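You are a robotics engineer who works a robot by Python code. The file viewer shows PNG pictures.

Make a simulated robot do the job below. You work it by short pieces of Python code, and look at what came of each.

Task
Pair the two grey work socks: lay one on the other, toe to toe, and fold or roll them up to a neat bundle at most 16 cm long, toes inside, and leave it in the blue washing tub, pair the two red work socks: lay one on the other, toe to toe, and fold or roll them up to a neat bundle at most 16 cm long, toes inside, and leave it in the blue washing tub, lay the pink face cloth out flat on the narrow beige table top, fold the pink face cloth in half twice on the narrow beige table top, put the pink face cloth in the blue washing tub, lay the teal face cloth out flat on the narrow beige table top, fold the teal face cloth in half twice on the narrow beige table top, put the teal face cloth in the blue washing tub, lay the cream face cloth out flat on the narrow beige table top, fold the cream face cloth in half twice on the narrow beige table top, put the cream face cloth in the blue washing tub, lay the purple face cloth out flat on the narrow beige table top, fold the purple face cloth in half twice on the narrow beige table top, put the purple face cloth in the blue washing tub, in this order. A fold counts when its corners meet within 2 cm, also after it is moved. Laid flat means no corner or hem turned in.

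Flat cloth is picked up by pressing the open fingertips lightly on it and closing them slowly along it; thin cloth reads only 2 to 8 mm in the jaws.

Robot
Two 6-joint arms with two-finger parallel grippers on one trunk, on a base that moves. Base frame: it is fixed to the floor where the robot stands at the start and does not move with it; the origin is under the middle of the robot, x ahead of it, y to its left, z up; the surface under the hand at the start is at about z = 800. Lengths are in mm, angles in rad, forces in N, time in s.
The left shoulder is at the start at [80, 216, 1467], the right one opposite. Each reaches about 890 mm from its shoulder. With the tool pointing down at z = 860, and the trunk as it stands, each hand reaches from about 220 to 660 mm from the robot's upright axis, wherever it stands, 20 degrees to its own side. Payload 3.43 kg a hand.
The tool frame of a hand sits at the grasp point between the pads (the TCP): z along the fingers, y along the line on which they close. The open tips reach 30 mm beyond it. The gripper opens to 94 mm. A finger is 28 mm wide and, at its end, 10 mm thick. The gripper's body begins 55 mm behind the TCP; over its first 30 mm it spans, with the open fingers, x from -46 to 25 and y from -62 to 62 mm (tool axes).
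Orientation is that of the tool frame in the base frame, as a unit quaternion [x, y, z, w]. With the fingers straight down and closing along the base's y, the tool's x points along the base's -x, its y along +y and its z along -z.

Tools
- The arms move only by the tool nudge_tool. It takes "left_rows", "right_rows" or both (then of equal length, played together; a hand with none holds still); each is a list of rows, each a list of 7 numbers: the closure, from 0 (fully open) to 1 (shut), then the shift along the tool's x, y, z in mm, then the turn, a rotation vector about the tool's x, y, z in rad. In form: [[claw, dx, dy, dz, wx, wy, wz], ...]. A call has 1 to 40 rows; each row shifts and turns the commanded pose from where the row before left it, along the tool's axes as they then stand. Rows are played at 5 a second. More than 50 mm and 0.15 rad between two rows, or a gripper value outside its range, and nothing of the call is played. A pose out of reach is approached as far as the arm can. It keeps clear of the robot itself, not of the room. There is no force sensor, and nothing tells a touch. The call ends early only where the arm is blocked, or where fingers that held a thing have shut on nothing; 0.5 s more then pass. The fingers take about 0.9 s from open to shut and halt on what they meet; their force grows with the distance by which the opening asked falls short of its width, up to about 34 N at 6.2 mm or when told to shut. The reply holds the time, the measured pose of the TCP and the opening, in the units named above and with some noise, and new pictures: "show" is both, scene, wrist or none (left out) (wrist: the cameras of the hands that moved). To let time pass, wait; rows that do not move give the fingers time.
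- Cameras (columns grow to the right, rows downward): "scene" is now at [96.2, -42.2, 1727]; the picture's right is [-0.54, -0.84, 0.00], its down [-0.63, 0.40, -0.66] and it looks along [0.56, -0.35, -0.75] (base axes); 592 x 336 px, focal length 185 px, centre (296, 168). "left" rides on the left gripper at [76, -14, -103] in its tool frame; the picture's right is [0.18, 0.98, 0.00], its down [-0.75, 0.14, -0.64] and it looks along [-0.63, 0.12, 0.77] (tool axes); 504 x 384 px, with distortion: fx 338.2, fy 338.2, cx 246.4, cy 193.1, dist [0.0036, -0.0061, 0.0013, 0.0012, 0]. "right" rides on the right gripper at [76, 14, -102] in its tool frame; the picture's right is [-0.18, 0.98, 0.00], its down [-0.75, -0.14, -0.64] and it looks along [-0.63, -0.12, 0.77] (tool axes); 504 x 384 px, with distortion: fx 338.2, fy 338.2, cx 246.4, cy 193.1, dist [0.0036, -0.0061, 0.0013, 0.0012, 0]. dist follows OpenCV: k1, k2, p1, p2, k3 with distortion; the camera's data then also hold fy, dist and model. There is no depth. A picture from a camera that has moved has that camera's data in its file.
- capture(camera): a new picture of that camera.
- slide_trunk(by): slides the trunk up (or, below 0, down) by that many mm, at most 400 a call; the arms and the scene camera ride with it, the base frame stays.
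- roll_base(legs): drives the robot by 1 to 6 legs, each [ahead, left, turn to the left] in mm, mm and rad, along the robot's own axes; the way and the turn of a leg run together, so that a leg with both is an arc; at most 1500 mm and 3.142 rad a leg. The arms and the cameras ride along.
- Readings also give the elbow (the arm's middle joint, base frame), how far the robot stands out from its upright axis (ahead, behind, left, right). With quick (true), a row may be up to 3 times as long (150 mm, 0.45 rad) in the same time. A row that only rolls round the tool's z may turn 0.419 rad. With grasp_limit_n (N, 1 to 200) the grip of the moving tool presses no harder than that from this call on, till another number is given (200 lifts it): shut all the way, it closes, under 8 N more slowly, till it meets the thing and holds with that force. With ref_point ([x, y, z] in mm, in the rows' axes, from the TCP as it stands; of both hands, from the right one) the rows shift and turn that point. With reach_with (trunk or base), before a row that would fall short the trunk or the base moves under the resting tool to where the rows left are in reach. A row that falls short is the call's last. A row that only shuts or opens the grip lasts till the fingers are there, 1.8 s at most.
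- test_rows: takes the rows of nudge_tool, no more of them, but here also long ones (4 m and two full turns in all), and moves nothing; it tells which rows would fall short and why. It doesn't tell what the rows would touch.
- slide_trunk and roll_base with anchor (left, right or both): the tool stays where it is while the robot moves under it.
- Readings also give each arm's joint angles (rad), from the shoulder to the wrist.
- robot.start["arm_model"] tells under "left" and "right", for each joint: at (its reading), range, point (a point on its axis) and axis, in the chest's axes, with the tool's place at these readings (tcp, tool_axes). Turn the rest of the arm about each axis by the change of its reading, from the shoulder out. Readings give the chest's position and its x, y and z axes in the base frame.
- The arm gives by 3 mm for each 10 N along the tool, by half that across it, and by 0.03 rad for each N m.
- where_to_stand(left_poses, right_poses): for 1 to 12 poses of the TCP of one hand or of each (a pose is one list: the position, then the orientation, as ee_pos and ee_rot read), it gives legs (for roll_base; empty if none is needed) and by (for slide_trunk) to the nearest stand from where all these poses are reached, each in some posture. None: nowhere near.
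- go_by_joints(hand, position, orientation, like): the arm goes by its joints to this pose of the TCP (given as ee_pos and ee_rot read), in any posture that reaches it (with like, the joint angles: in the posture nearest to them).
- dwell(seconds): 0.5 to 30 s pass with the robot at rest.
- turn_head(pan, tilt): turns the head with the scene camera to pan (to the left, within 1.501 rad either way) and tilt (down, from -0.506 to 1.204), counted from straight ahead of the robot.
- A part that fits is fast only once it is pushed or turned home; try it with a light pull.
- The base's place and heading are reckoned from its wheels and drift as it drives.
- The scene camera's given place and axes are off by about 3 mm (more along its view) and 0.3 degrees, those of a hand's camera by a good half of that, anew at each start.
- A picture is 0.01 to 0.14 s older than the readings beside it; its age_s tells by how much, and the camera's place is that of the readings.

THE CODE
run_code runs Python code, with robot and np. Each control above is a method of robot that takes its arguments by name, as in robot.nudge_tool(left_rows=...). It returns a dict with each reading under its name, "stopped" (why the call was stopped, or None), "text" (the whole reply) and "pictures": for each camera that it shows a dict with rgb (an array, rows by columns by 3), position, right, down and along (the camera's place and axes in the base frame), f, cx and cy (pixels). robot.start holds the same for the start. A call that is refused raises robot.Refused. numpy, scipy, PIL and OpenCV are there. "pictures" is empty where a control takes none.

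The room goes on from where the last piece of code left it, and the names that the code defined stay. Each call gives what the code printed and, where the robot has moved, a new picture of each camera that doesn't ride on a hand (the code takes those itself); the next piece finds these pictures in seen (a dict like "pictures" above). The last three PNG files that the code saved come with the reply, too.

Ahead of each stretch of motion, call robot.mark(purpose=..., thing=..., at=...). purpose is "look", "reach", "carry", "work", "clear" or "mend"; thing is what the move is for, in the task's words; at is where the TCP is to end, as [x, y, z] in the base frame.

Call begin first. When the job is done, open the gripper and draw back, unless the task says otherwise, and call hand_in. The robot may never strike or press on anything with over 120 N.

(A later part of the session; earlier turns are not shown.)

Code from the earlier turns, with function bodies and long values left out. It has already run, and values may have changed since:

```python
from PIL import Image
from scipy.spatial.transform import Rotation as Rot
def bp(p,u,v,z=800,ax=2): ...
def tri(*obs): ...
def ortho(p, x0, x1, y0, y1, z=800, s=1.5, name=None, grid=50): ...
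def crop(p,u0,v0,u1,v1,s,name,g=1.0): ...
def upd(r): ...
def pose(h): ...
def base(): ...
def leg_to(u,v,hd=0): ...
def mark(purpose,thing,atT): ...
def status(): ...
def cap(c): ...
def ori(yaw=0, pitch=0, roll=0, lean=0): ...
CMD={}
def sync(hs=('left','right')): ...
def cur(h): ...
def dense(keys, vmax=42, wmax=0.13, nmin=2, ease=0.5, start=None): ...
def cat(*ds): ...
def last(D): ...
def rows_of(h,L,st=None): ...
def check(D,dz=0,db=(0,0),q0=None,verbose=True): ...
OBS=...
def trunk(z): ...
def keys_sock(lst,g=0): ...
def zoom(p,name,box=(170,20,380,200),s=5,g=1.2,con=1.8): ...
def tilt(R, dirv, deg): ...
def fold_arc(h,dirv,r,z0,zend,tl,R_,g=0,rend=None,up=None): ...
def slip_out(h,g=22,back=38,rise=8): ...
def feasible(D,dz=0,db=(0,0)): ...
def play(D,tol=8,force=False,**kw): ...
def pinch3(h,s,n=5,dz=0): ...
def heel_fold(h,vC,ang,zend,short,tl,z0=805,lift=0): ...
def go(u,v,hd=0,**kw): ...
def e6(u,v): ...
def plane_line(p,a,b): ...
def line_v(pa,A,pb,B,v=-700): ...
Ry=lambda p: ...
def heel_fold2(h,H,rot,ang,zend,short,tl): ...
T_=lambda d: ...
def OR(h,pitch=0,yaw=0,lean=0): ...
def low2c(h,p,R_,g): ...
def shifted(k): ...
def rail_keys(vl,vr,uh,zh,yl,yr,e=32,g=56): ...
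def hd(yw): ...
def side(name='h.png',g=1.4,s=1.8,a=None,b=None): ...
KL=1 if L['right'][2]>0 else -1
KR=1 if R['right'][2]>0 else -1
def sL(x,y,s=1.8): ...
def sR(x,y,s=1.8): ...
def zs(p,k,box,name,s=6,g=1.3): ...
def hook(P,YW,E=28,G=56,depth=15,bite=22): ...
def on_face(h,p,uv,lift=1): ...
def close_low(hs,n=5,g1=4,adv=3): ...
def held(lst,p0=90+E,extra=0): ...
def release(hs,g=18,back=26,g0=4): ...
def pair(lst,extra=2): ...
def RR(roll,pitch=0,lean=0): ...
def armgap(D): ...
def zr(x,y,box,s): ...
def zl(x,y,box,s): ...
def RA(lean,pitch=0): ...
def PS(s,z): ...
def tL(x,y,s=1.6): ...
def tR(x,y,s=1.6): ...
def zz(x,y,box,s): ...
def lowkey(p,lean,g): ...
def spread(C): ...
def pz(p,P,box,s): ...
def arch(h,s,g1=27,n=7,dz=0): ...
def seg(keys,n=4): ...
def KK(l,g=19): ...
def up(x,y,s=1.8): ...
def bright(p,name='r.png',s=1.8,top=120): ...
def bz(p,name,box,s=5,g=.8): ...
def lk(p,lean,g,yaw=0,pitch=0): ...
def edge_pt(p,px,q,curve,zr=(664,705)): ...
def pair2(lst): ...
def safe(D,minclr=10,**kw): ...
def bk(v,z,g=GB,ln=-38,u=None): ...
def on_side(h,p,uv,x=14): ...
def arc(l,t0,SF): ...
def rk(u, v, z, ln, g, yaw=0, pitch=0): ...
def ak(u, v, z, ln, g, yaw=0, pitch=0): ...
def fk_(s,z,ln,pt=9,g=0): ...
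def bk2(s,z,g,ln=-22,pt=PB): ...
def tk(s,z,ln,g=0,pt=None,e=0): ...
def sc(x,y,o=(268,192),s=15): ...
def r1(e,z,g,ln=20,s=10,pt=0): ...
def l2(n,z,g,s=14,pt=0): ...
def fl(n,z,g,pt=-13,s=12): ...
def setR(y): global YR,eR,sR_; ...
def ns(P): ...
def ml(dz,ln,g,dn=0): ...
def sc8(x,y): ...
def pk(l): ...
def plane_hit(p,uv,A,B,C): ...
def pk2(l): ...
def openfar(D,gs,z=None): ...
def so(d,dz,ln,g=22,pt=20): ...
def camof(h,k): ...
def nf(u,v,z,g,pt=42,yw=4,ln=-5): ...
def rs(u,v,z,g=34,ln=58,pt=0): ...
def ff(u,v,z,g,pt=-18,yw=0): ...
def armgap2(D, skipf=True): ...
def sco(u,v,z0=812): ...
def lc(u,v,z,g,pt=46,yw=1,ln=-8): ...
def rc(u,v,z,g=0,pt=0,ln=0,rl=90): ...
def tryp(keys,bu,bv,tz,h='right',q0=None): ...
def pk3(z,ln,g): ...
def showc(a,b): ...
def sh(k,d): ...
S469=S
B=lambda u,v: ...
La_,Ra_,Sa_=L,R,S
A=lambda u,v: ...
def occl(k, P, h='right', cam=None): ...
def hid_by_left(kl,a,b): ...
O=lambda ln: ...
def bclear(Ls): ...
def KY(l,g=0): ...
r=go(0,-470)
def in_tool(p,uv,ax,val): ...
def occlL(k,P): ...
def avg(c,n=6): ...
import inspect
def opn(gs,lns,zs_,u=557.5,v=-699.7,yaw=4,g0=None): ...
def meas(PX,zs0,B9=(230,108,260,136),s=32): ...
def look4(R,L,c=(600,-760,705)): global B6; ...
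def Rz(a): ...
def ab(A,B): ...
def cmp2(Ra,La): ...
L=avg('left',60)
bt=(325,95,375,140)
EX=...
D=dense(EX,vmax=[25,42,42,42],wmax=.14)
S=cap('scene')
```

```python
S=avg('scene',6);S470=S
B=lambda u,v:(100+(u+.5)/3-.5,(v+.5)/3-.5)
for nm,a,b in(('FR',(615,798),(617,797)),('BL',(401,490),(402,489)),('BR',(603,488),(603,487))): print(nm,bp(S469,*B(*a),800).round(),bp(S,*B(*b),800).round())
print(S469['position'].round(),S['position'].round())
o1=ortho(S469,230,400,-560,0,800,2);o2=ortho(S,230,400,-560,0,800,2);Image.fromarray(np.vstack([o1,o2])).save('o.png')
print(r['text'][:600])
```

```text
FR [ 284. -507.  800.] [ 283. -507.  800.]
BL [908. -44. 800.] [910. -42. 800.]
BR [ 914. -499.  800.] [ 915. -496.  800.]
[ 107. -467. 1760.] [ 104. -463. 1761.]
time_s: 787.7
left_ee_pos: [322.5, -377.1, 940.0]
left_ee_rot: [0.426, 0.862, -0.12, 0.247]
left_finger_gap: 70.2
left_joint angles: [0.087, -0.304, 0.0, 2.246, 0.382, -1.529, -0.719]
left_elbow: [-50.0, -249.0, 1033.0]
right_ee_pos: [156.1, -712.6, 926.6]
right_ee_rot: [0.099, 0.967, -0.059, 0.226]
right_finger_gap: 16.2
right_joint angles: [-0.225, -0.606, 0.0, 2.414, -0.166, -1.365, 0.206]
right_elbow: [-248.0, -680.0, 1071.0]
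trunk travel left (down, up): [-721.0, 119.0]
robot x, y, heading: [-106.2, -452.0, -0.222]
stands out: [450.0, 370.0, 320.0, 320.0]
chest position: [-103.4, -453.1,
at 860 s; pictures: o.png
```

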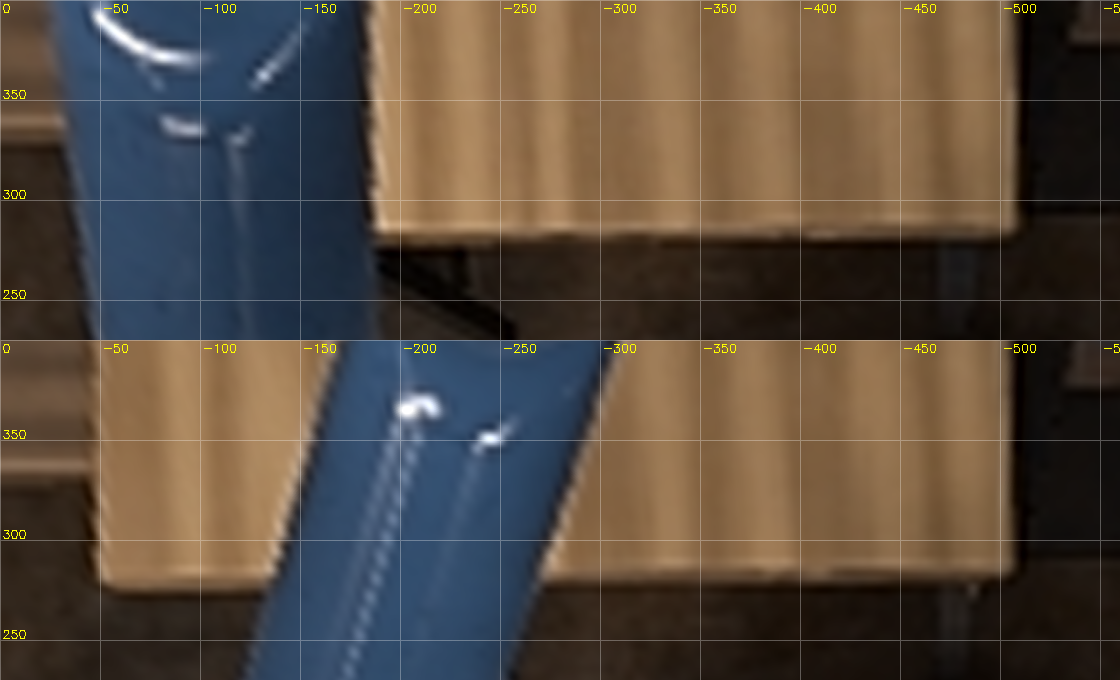

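```python
b0=base()[0];db=np.array([22,-213])-b0
st={h:sh(cur(h),(*db,0)) for h in('left','right')}
YW={'left':-3,'right':-13};V={'left':-241,'right':-438};E=28;G=56;K={};ZH=1290
for h in YW:
    yw=YW[h];P=np.array([800,V[h],ZH+.0]);Rp=OR(h,90+E-6,yw)
    K[h]=[(np.array([605,V[h]-hd(yw)[1]*205+(45 if h=='left' else 0),ZH-95+(0 if h=='left' else -10)]),OR(h,68 if h=='left' else 62,yw),G),(low2c(h,P-55*hd(yw)+[0,0,-32],Rp,G),Rp,G)]
Dk=dense(K,wmax=.12,start=st)
Dh=dense(hook({h:(800,V[h],ZH+10) for h in YW},YW),start=last(Dk),vmax=[25,18,12,12]);DD=cat(Dk,Dh);check(DD,db=db)
print([o for o in OBS if 'tub' not in o[0]])
```

```text
left 24 rows; ik err max 0.0 @ 11 clear (44, 'rail lo', 26) @ 19 dq 0.44 
  qmin [-0.57 -0.24  0.    1.09 -2.45 -1.19 -1.13] qmax [-0.43  0.56  0.    2.2  -0.36 -0.46  0.76]
right 24 rows; ik err max 0.0 @ 17 clear (34, 'rail lo', 24) @ 19 dq 0.51 
  qmin [-0.28 -0.49  0.    1.34 -2.46 -1.29 -1.26] qmax [-0.07  0.41  0.    2.3  -0.19 -0.35  0.79]
[('post', (426, -552, 0), (458, -519, 1198)), ('post2', (765, -557, 0), (800, -523, 1193)), ('topshelf', (428, -2000, 1120), (800, -525, 1157)), ('table', (278, -510, 770), (915, -53, 800)), ('wall', (920, -2000, 0), (999, 900, 2500)), ('rail lo', (803, -505, 1202), (821, 70, 1218)), ('rail up', (803, -505, 1412), (821, 70, 1428)), ('knob', (410, 105, 1340), (460, 155, 1395)), ('lever', (450, 125, 1190), (565, 200, 1350)), ('drilltab', (390, 150, 700), (640, 400, 896)), ('vise', (315, 218, 850), (570, 400, 982)), ('chuck', (485, 225, 950), (565, 310, 1160)), ('drillhead', (420, 190, 1135), (900, 400, 1450)), ('bench', (340, -45, 0), (915, 540, 716))]
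at 860 s; pictures: none, as the robot has not moved
```

```python
l=leg_to(22,-211,0)
r=upd(robot.roll_base(legs=[[0,175,0],[l[0],l[1]-175,l[2]]]));sync();print(r['stopped']);status()
S=avg('scene',6);crop(S,250,50,400,140,8,'c.png',1.3);crop(S470,210,50,330,140,8,'c2.png',1.3)
ortho(S,250,950,-560,0,800,1.3,'o.png');
```

```text
None
t 863.1 base [  25. -213.] 0.003 chest z 1505.0
left [ 494.3  -88.6 1087.9] z [ 0.76 -0.   -0.65] y [0.65 0.01 0.76] gap 56.9 q [-0.41, -0.262, 0.0, 2.189, -0.344, -1.122, -1.14] elb [  51.   29. 1146.]
right [ 382.  -373.8 1012.3] z [ 0.56 -0.   -0.83] y [-0.83 -0.   -0.56] gap 55.4 q [-0.276, -0.534, 0.0, 2.244, -0.171, -1.138, -1.262] elb [ -42. -467. 1174.]
at 863 s; pictures: scene, c.png, c2.png, o.png
```

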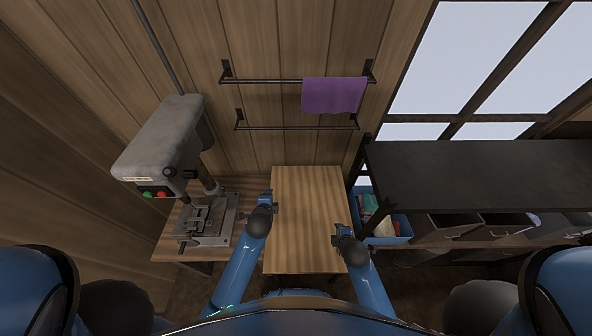

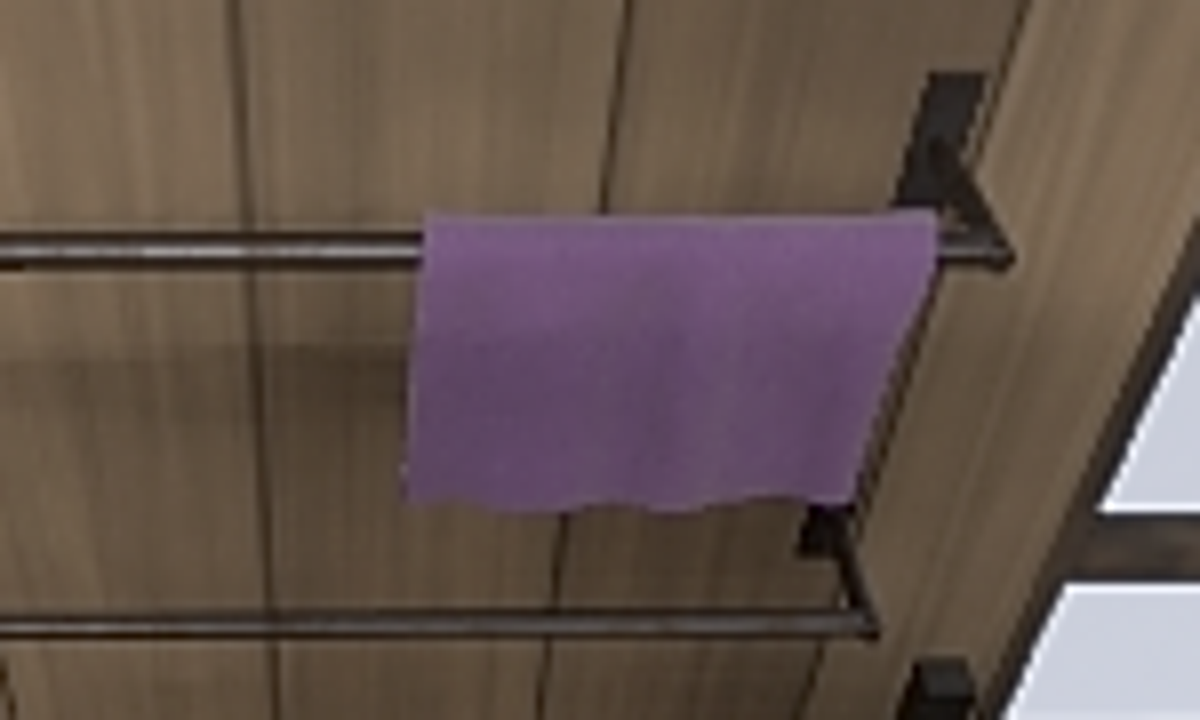

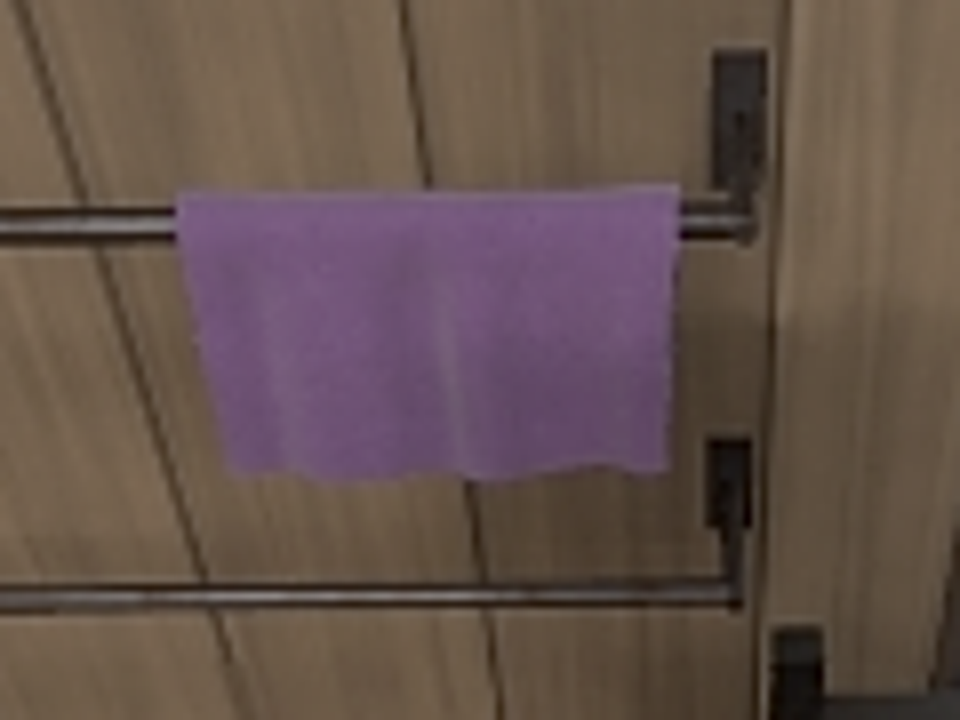

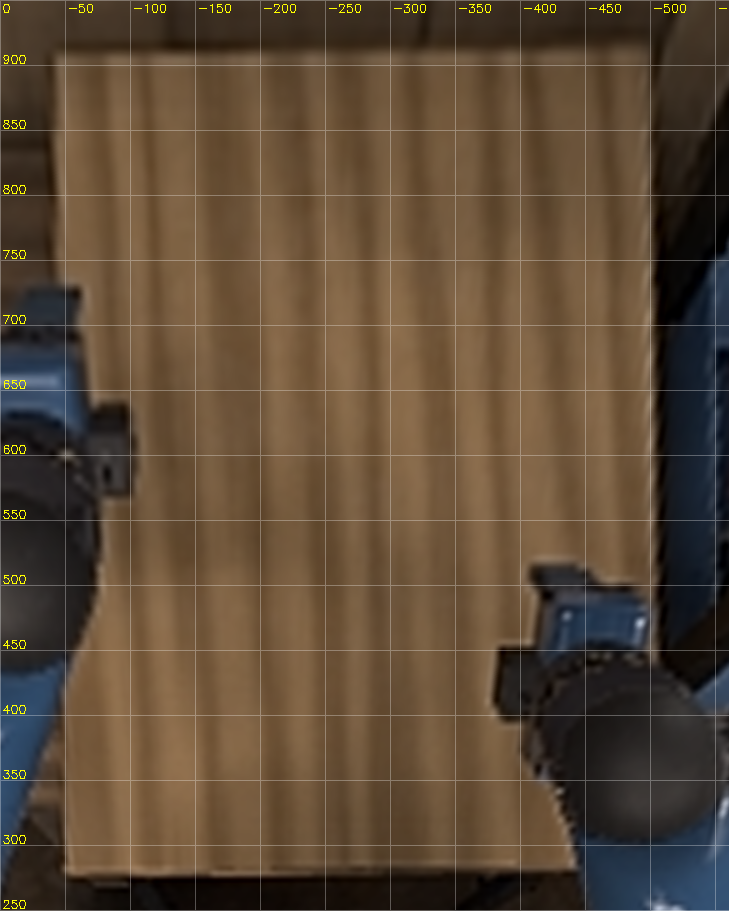

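```python
A=lambda u,v:(250+(u+.5)/8-.5,50+(v+.5)/8-.5);B=lambda u,v:(210+(u+.5)/8-.5,50+(v+.5)/8-.5)
for nm,a,b in(('BL',(405,503),(228,473)),('BR',(851,503),(667,471)),('TL',(426,213),(176,193)),('TR',(937,209),(680,185)),('rail end',(1008,258),(746,233))): print(nm,tri((S,*A(*a)),(S470,*B(*b))))
YW={'left':-3,'right':-13};V={'left':-241,'right':-437};K={}
for h in YW:
    yw=YW[h];P=np.array([800,V[h],ZH+.0]);Rp=OR(h,90+E-6,yw)
    K[h]=[(np.array([605,V[h]-hd(yw)[1]*205+(45 if h=='left' else 0),ZH-95+(0 if h=='left' else -10)]),OR(h,68 if h=='left' else 62,yw),G),(low2c(h,P-55*hd(yw)+[0,0,-32],Rp,G),Rp,G)]
Dk=dense(K,wmax=.12);check(Dk);print(armgap(Dk))
Dh=dense(hook({h:(797,V[h],1303) for h in YW},YW),start=last(Dk),vmax=[25,18,12,12]);DD=cat(Dk,Dh);check(DD);print(armgap(DD))
print(robot.test_rows(left_rows=rows_of('left',DD['left'])[0],right_rows=rows_of('right',DD['right'])[0])['text'])
```

```text
BL (array([ 784.43394816, -219.30186952, 1303.27179898]), [array([ 0. , -0.1]), array([0. , 0.1])])
BR (array([ 788.84978165, -450.7912456 , 1301.5103166 ]), [array([ 0., -0.]), array([-0.,  0.])])
TL (array([ 802.40708215, -225.6246226 , 1441.40814021]), [array([-0. ,  0.4]), array([-0. , -0.4])])
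TR (array([ 812.94442255, -458.48530334, 1439.89160478]), [array([-0. ,  0.3]), array([ 0. , -0.3])])
rail end (array([ 791.44417796, -489.17231524, 1428.08418954]), [array([-0.1,  0.4]), array([ 0. , -0.4])])
left 16 rows; ik err max 0.0 @ 11 clear (83, 'rail lo', 37) @ 15 dq 0.43 
  qmin [-0.59 -0.24  0.    1.41 -2.06 -1.2  -1.13] qmax [-0.43  0.34  0.    2.2  -0.36 -0.47  0.35]
right 16 rows; ik err max 0.0 @ 11 clear (55, 'post', 32) @ 4 dq 0.53 
  qmin [-0.27 -0.5   0.    1.63 -2.04 -1.28 -1.26] qmax [-0.11  0.18  0.    2.31 -0.18 -0.35  0.37]
(47, 12)
left 24 rows; ik err max 0.0 @ 11 clear (47, 'rail lo', 26) @ 19 dq 0.43 
  qmin [-0.59 -0.24  0.    1.1  -2.42 -1.2  -1.13] qmax [-0.43  0.56  0.    2.2  -0.36 -0.47  0.72]
right 24 rows; ik err max 0.0 @ 11 clear (37, 'rail lo', 24) @ 19 dq 0.53 
  qmin [-0.27 -0.5   0.    1.37 -2.45 -1.28 -1.26] qmax [-0.05  0.39  0.    2.31 -0.18 -0.33  0.79]
(47, 12)
every row is in reach
at 863 s; pictures: scene
```

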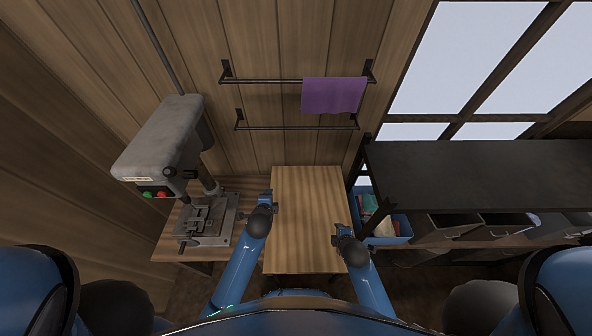

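```python
mark('reach','purple face cloth',(772,-432,1300))
safe(Dk);L=avg('left',4);R=avg('right',4);S=avg('scene',4);side();crop(S,280,60,400,150,9,'c.png',1.2)
```

```text
left 16 rows; ik err max 0.0 @ 11 clear (83, 'rail lo', 37) @ 15 dq 0.43 
  qmin [-0.59 -0.24  0.    1.41 -2.06 -1.2  -1.13] qmax [-0.43  0.34  0.    2.2  -0.36 -0.47  0.35]
right 16 rows; ik err max 0.0 @ 11 clear (55, 'post', 32) @ 4 dq 0.53 
  qmin [-0.27 -0.5   0.    1.63 -2.04 -1.28 -1.26] qmax [-0.11  0.18  0.    2.31 -0.18 -0.35  0.37]
armgap (47, 12)
left tip [ 731.7 -244.6 1285.7] err [-2.9 -6.9  1.8] 0.009 gap 56.9 t 867.5
right tip [ 735.2 -429.5 1283.9] err [-1.  -7.2 -0.1] 0.01 gap 55.4 t 867.5
at 868 s; pictures: scene, h.png, c.png
```

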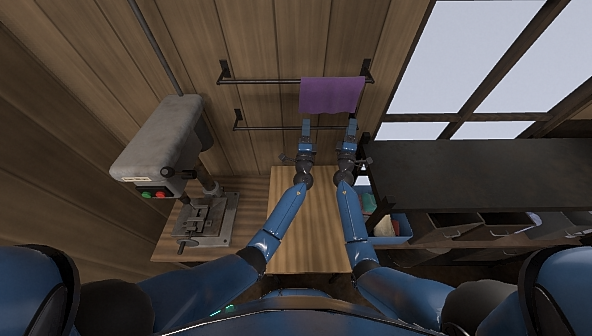

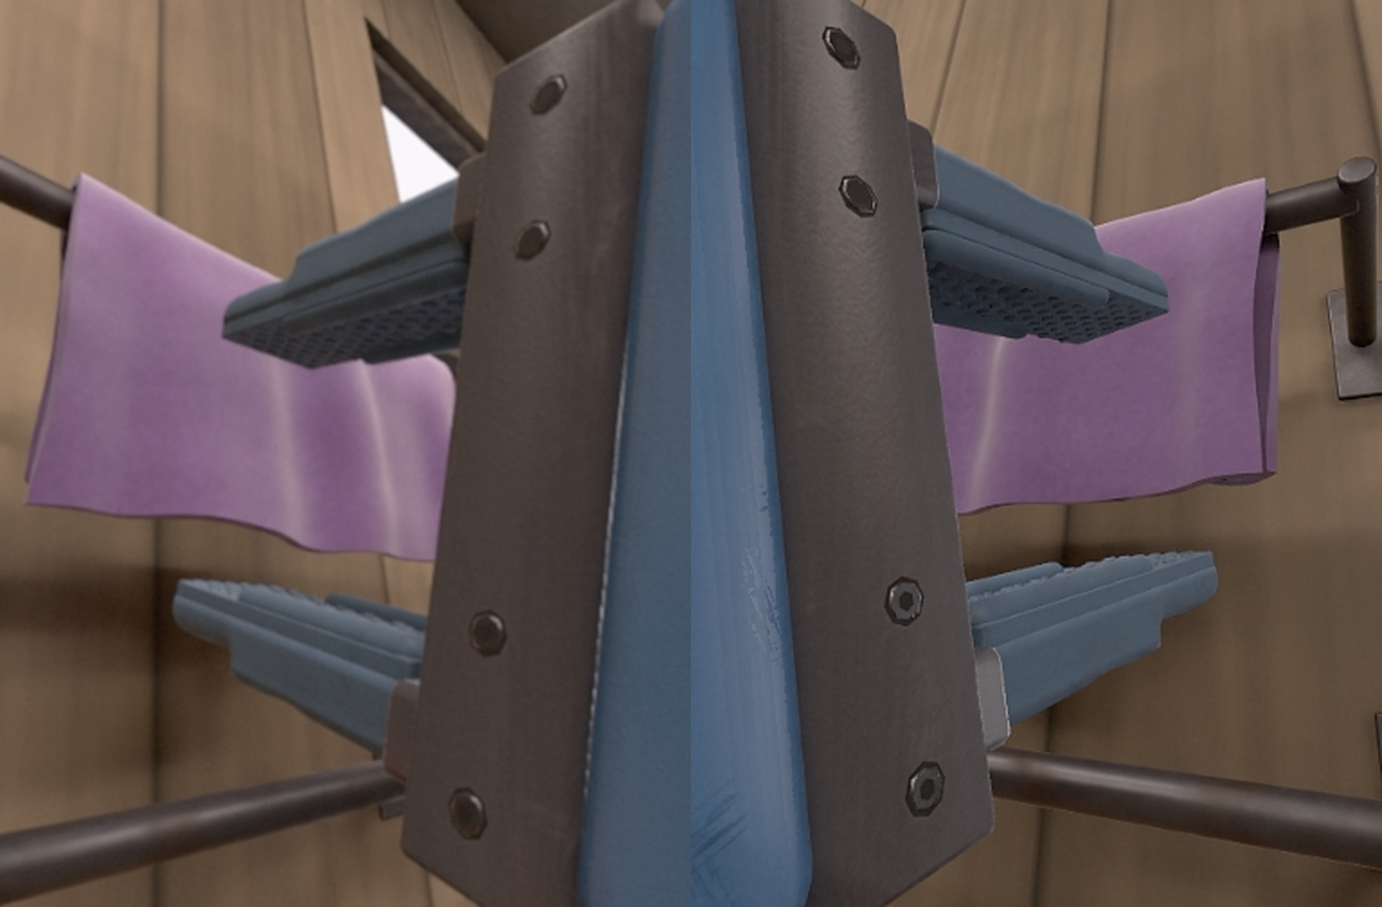

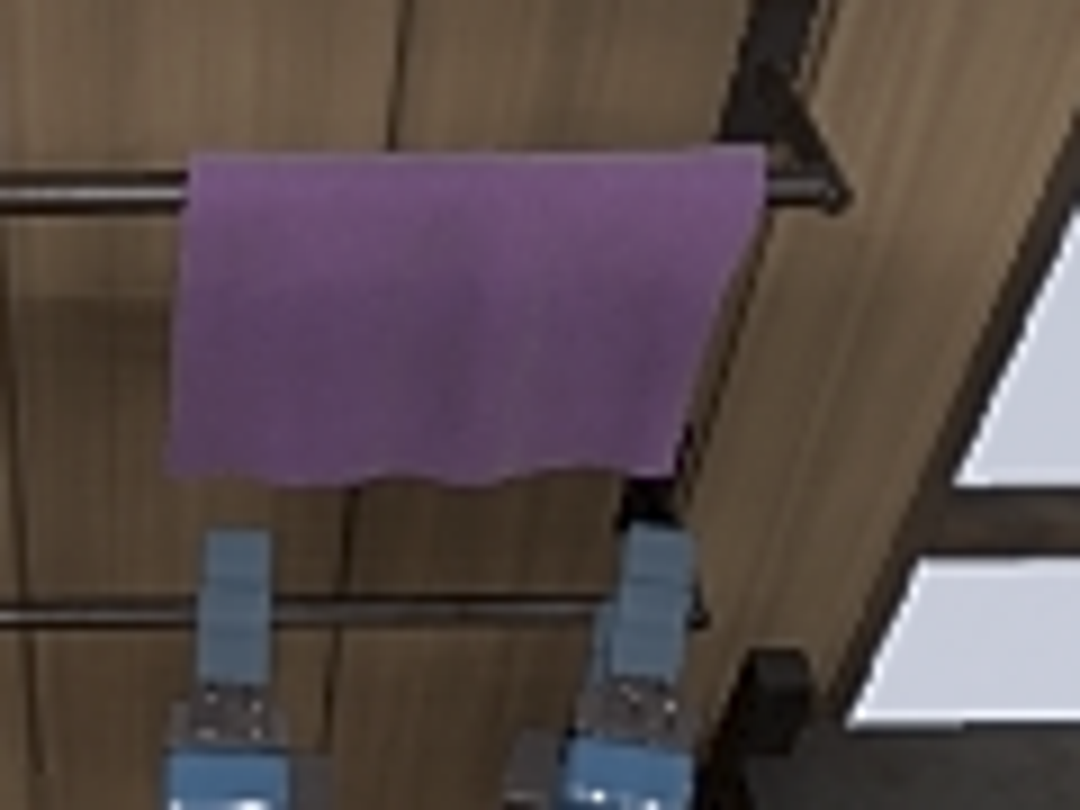

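```python
status()
A=lambda u,v:(280+(u+.5)/9-.5,60+(v+.5)/9-.5)
print('BL',tri((L,*sL(27,502)),(S,*A(168,475))))
print('BR',tri((R,*sR(1263,473)),(S,*A(673,475))))
print('TL',tri((L,*sL(80,174)),(S,*A(190,153))))
print('TR',tri((R,*sR(1265,179)),(S,*A(765,147))))
print('S hem',[bp(S,*A(*q),1296).round() for q in((168,475),(240,472),(320,487),(400,478),(470,487),(560,468),(620,474),(673,475))])
for v in(-455,-459,-463): print('back R',bp(R,*sR(1277,472),v,1).round())
for v in(-218,-222,-226): print('back L',bp(L,*sL(24,480),v,1).round())
zs(R,KR,(200,200,384,320),'z.png',7,1.3);zs(L,KL,(0,220,260,340),'z2.png',5,1.3)
```

```text
t 867.5 base [  25. -213.] 0.003 chest z 1505.1
left [ 703.9 -243.  1274.5] z [ 0.93 -0.05  0.37] y [-0.37  0.01  0.93] gap 56.9 q [-0.529, 0.337, 0.0, 1.422, -2.037, -0.487, 0.321] elb [ 237.  -72. 1175.]
right [ 708.1 -423.2 1272.6] z [ 0.9  -0.21  0.38] y [ 0.37 -0.07 -0.93] gap 55.4 q [-0.106, 0.185, 0.0, 1.628, -2.035, -0.351, 0.372] elb [ 207. -414. 1156.]
BL (array([ 799.17164276, -216.77809079, 1293.91296809]), [array([-0.9,  3. ]), array([-0.3, -0.1])])
BR (array([ 792.97173344, -452.02003783, 1297.52229472]), [array([-0.7, -1.3]), array([-0.2,  0.1])])
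TL (array([ 807.02680453, -225.65607371, 1439.599395  ]), [array([-0.1,  0.1]), array([-0., -0.])])
TR (array([ 810.4138245 , -457.04618922, 1440.28937935]), [array([-0.8, -1.2]), array([-0.3,  0. ])])
S hem [array([ 795., -218., 1296.]), array([ 798., -252., 1296.]), array([ 786., -288., 1296.]), array([ 793., -326., 1296.]), array([ 786., -358., 1296.]), array([ 801., -402., 1296.]), array([ 796., -429., 1296.]), array([ 796., -454., 1296.])]
back R [ 797. -455. 1299.]
back R [ 762. -459. 1285.]
back R [ 727. -463. 1270.]
back L [ 813. -218. 1307.]
back L [ 827. -222. 1313.]
back L [ 841. -226. 1318.]
at 868 s; pictures: z.png, z2.png
```

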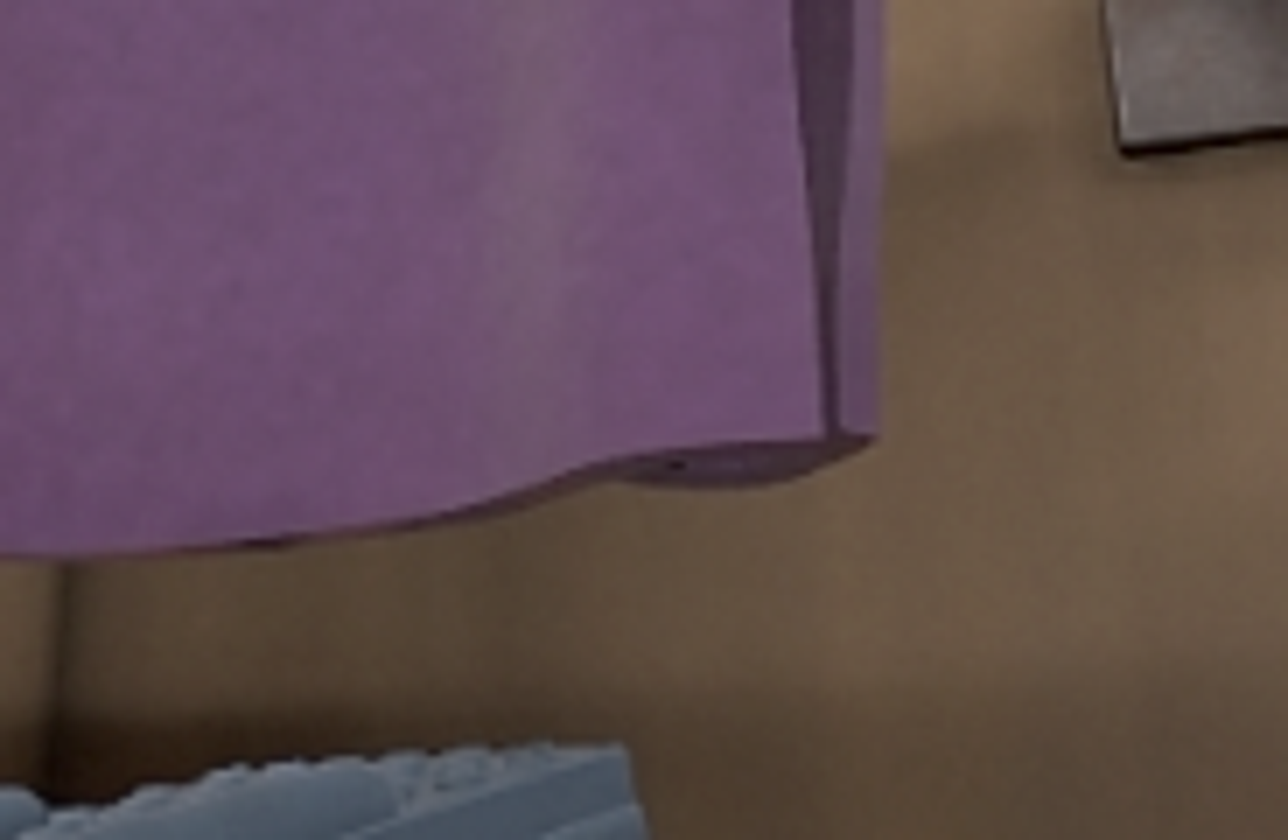

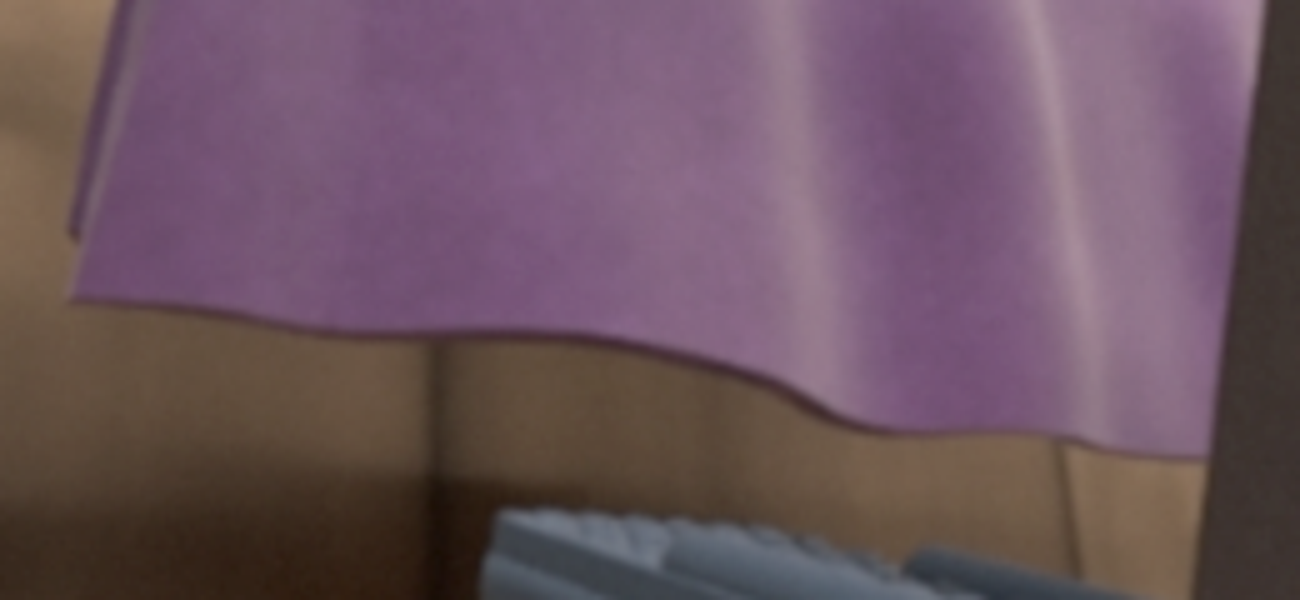

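```python
Lp0,Rp0,Sp0=L,R,S
try:
    print(Ra_['position'].round(),La_['position'].round())
    Image.fromarray(np.hstack([np.rot90(La_['rgb'],KL),np.rot90(Ra_['rgb'],KR)])).resize((1382,907)).save('h2.png')
except Exception as e: print(e)
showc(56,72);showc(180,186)
```

```text
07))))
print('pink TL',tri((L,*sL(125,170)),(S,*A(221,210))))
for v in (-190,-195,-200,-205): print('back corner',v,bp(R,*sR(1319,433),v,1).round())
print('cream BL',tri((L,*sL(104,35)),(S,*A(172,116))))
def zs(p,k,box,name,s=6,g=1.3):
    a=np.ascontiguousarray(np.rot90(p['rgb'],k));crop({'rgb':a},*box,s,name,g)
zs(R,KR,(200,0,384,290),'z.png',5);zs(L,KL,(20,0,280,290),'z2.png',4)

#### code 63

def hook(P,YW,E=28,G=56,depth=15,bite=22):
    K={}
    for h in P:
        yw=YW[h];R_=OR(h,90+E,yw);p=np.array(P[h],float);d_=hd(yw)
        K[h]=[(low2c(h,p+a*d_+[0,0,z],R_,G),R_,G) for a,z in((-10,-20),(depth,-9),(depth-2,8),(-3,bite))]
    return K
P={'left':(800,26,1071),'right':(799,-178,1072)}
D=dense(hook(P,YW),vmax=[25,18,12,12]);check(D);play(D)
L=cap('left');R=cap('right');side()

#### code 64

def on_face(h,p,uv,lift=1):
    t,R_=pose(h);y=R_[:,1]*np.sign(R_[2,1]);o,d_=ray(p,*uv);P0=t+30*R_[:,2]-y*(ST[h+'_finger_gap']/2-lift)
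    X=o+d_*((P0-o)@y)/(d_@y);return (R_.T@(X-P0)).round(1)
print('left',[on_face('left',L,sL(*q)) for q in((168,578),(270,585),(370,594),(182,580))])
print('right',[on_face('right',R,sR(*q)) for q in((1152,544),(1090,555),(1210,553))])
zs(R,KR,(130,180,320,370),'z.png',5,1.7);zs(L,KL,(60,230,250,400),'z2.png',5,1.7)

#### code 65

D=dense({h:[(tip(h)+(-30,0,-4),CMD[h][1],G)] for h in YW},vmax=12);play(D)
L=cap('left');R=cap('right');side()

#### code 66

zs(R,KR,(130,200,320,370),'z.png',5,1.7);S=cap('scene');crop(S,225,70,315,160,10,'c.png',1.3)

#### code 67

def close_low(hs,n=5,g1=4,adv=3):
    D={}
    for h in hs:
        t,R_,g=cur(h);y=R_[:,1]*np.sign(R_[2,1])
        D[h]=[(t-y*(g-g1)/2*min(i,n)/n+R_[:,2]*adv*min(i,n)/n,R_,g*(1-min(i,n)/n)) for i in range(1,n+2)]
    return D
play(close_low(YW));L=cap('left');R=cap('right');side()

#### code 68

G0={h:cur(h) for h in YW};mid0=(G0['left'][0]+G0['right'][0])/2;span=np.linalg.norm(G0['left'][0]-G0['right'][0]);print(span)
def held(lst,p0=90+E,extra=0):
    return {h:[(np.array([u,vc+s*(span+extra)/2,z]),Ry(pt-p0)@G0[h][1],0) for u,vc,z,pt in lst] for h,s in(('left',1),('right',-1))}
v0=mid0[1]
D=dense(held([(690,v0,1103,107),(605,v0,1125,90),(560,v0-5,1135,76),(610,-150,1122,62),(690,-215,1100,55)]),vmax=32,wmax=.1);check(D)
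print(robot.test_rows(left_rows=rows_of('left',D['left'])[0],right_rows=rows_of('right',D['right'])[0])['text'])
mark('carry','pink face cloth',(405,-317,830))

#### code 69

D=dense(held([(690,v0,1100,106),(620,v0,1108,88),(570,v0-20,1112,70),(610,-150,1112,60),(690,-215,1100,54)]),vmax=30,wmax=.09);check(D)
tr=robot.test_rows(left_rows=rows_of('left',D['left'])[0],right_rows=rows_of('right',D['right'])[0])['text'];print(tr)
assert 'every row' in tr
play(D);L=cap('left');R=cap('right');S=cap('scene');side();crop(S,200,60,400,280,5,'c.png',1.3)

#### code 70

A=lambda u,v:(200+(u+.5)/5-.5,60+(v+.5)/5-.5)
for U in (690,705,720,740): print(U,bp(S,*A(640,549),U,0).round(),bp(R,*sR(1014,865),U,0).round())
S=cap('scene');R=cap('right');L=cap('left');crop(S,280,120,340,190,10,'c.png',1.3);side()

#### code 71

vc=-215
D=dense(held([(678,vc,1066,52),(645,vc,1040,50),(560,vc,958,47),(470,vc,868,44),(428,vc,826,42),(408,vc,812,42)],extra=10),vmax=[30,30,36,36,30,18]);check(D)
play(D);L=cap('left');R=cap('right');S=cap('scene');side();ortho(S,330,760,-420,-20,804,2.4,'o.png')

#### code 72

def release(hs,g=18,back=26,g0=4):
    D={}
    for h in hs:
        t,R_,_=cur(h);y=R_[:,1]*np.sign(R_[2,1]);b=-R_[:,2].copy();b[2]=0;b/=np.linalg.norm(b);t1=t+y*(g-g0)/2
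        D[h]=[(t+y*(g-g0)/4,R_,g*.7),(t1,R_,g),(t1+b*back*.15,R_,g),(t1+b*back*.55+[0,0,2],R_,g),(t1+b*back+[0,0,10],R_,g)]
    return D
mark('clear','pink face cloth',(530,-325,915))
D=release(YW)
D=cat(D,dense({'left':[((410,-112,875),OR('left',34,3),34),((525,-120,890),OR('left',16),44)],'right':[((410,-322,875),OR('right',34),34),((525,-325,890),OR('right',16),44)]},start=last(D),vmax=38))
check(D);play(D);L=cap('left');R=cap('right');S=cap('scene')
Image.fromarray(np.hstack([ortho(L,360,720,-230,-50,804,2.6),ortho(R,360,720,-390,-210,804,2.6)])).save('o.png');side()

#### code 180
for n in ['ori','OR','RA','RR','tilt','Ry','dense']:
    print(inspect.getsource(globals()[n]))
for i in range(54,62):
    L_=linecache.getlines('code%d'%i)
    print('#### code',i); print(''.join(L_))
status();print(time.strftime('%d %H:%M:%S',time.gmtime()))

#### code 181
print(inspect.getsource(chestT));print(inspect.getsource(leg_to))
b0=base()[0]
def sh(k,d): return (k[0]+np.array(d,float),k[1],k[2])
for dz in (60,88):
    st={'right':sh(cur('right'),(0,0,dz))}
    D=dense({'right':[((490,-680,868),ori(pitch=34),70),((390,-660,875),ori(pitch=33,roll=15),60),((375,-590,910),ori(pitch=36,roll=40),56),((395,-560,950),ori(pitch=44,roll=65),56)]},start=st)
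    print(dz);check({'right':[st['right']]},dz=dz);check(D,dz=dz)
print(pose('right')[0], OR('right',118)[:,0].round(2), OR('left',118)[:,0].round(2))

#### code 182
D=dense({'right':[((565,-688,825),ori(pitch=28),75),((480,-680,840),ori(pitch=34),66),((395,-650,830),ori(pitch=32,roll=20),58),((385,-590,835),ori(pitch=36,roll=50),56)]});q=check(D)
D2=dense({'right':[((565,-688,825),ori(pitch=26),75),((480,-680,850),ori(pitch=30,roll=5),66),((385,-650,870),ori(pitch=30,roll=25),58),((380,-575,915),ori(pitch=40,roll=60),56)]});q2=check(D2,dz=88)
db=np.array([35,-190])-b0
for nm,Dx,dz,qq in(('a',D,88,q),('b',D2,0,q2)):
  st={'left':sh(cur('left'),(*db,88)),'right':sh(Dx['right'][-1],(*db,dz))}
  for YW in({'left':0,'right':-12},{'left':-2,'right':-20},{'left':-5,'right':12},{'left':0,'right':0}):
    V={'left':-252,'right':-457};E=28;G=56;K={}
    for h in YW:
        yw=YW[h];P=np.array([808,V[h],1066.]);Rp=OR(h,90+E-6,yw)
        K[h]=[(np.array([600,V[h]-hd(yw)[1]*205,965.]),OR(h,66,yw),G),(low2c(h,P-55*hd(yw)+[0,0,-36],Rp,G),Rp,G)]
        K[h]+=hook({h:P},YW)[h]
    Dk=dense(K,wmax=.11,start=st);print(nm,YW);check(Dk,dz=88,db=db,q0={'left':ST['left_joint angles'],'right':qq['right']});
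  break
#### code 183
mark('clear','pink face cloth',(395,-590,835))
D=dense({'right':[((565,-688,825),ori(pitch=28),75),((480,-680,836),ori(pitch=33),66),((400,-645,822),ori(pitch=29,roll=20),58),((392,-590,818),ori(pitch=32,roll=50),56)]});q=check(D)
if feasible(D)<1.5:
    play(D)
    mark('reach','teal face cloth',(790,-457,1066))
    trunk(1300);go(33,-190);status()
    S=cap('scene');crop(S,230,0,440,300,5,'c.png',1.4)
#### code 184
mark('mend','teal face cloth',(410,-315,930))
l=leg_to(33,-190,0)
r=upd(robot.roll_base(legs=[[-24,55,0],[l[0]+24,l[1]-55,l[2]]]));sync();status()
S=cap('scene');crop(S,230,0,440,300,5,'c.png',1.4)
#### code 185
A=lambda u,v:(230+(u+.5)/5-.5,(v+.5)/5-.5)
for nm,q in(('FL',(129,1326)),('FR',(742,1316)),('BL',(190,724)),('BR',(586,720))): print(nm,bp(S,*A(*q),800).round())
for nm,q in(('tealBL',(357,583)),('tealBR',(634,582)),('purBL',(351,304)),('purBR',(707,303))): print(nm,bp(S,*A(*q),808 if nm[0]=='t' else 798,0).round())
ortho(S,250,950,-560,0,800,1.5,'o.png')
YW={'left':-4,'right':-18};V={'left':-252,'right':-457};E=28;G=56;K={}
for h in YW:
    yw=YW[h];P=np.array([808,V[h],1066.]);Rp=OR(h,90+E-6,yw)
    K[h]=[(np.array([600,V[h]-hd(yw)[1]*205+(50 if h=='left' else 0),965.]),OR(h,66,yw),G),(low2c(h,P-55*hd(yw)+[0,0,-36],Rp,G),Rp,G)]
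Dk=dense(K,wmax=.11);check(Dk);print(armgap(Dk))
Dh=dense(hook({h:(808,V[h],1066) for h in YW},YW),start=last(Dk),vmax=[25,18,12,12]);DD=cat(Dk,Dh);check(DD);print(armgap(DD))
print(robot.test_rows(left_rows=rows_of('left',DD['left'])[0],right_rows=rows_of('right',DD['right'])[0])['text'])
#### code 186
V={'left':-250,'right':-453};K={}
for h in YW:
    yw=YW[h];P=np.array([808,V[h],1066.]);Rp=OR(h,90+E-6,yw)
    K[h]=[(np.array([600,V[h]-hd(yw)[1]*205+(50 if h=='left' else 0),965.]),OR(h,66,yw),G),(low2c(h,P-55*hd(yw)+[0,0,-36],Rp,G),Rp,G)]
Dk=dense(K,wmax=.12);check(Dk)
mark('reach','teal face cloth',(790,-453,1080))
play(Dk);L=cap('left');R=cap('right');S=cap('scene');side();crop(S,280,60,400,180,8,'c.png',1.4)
at 868 s; pictures: h2.png
```

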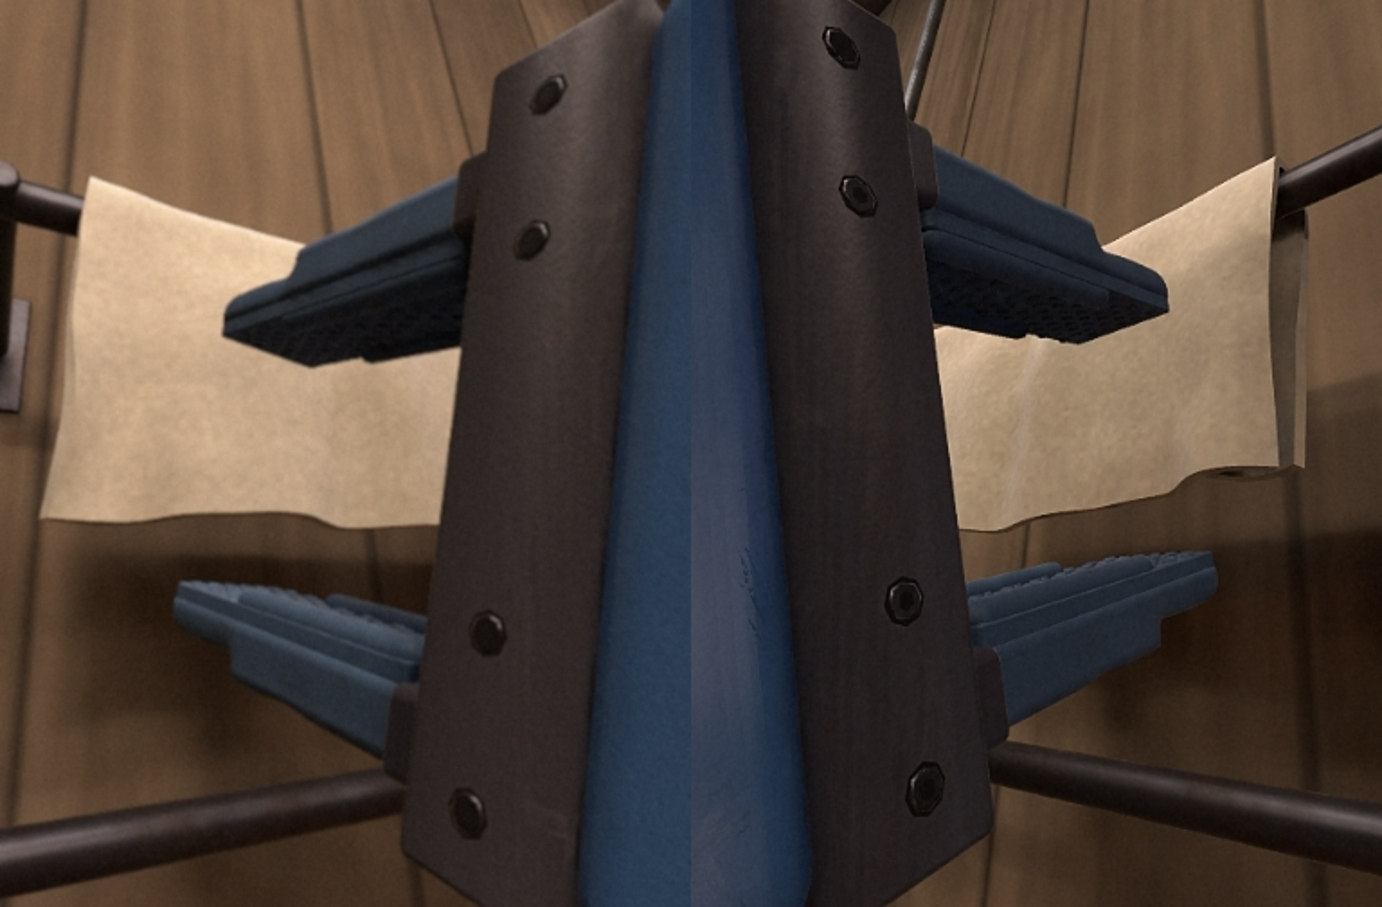

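```python
def sync_avg(hs=('left','right'),n=8):
    X={h:[] for h in hs}
    for i in range(n):
        cap('scene')
        for h in hs: X[h].append(pose(h))
    for h in hs:
        P_=np.array([x[0] for x in X[h]]);Rm=Rot.from_matrix([x[1] for x in X[h]]).mean()
        print(h,'sd',P_.std(0).round(2),'shift',(P_.mean(0)-CMD[h][0]).round(1),round((Rot.from_matrix(CMD[h][1]).inv()*Rm).magnitude(),4))
        CMD[h]=(P_.mean(0),Rm.as_matrix())
sync_avg()
P={'left':(797,-237,1301),'right':(795,-434,1303)}
Kh=hook({'left':P['left']},YW,depth=13);Kh.update(hook({'right':P['right']},YW,depth=10))
D=dense(Kh,vmax=[25,18,12,12])
safe(D)
L=avg('left',4);R=avg('right',4);S=cap('scene');side();zs(R,KR,(130,180,330,370),'z.png',5,1.5);zs(L,KL,(40,200,250,400),'z2.png',5,1.5)
```

```text
left sd [0. 0. 0.] shift [-2.9 -6.9  1.8] 0.0094
right sd [0. 0. 0.] shift [-1.  -7.2 -0.1] 0.0103
left 8 rows; ik err max 0.0 @ 1 clear (49, 'rail lo', 26) @ 3 dq 0.19 
  qmin [-0.51  0.37  0.    1.12 -2.43 -0.55  0.46] qmax [-0.45  0.54  0.    1.36 -2.17 -0.46  0.74]
right 8 rows; ik err max 0.0 @ 1 clear (44, 'rail lo', 24) @ 3 dq 0.18 
  qmin [-0.1   0.22  0.    1.39 -2.41 -0.42  0.49] qmax [-0.08  0.38  0.    1.57 -2.18 -0.34  0.73]
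armgap (57, 0)
left tip [ 780.9 -235.7 1347.3] err [ 0.   0.3 -0.4] 0.004 gap 56.2 t 869.8
right tip [ 779.3 -430.3 1349. ] err [-0.1 -0.1 -0.6] 0.008 gap 55.4 t 869.8
at 870 s; pictures: scene, h.png, z.png, z2.png
```

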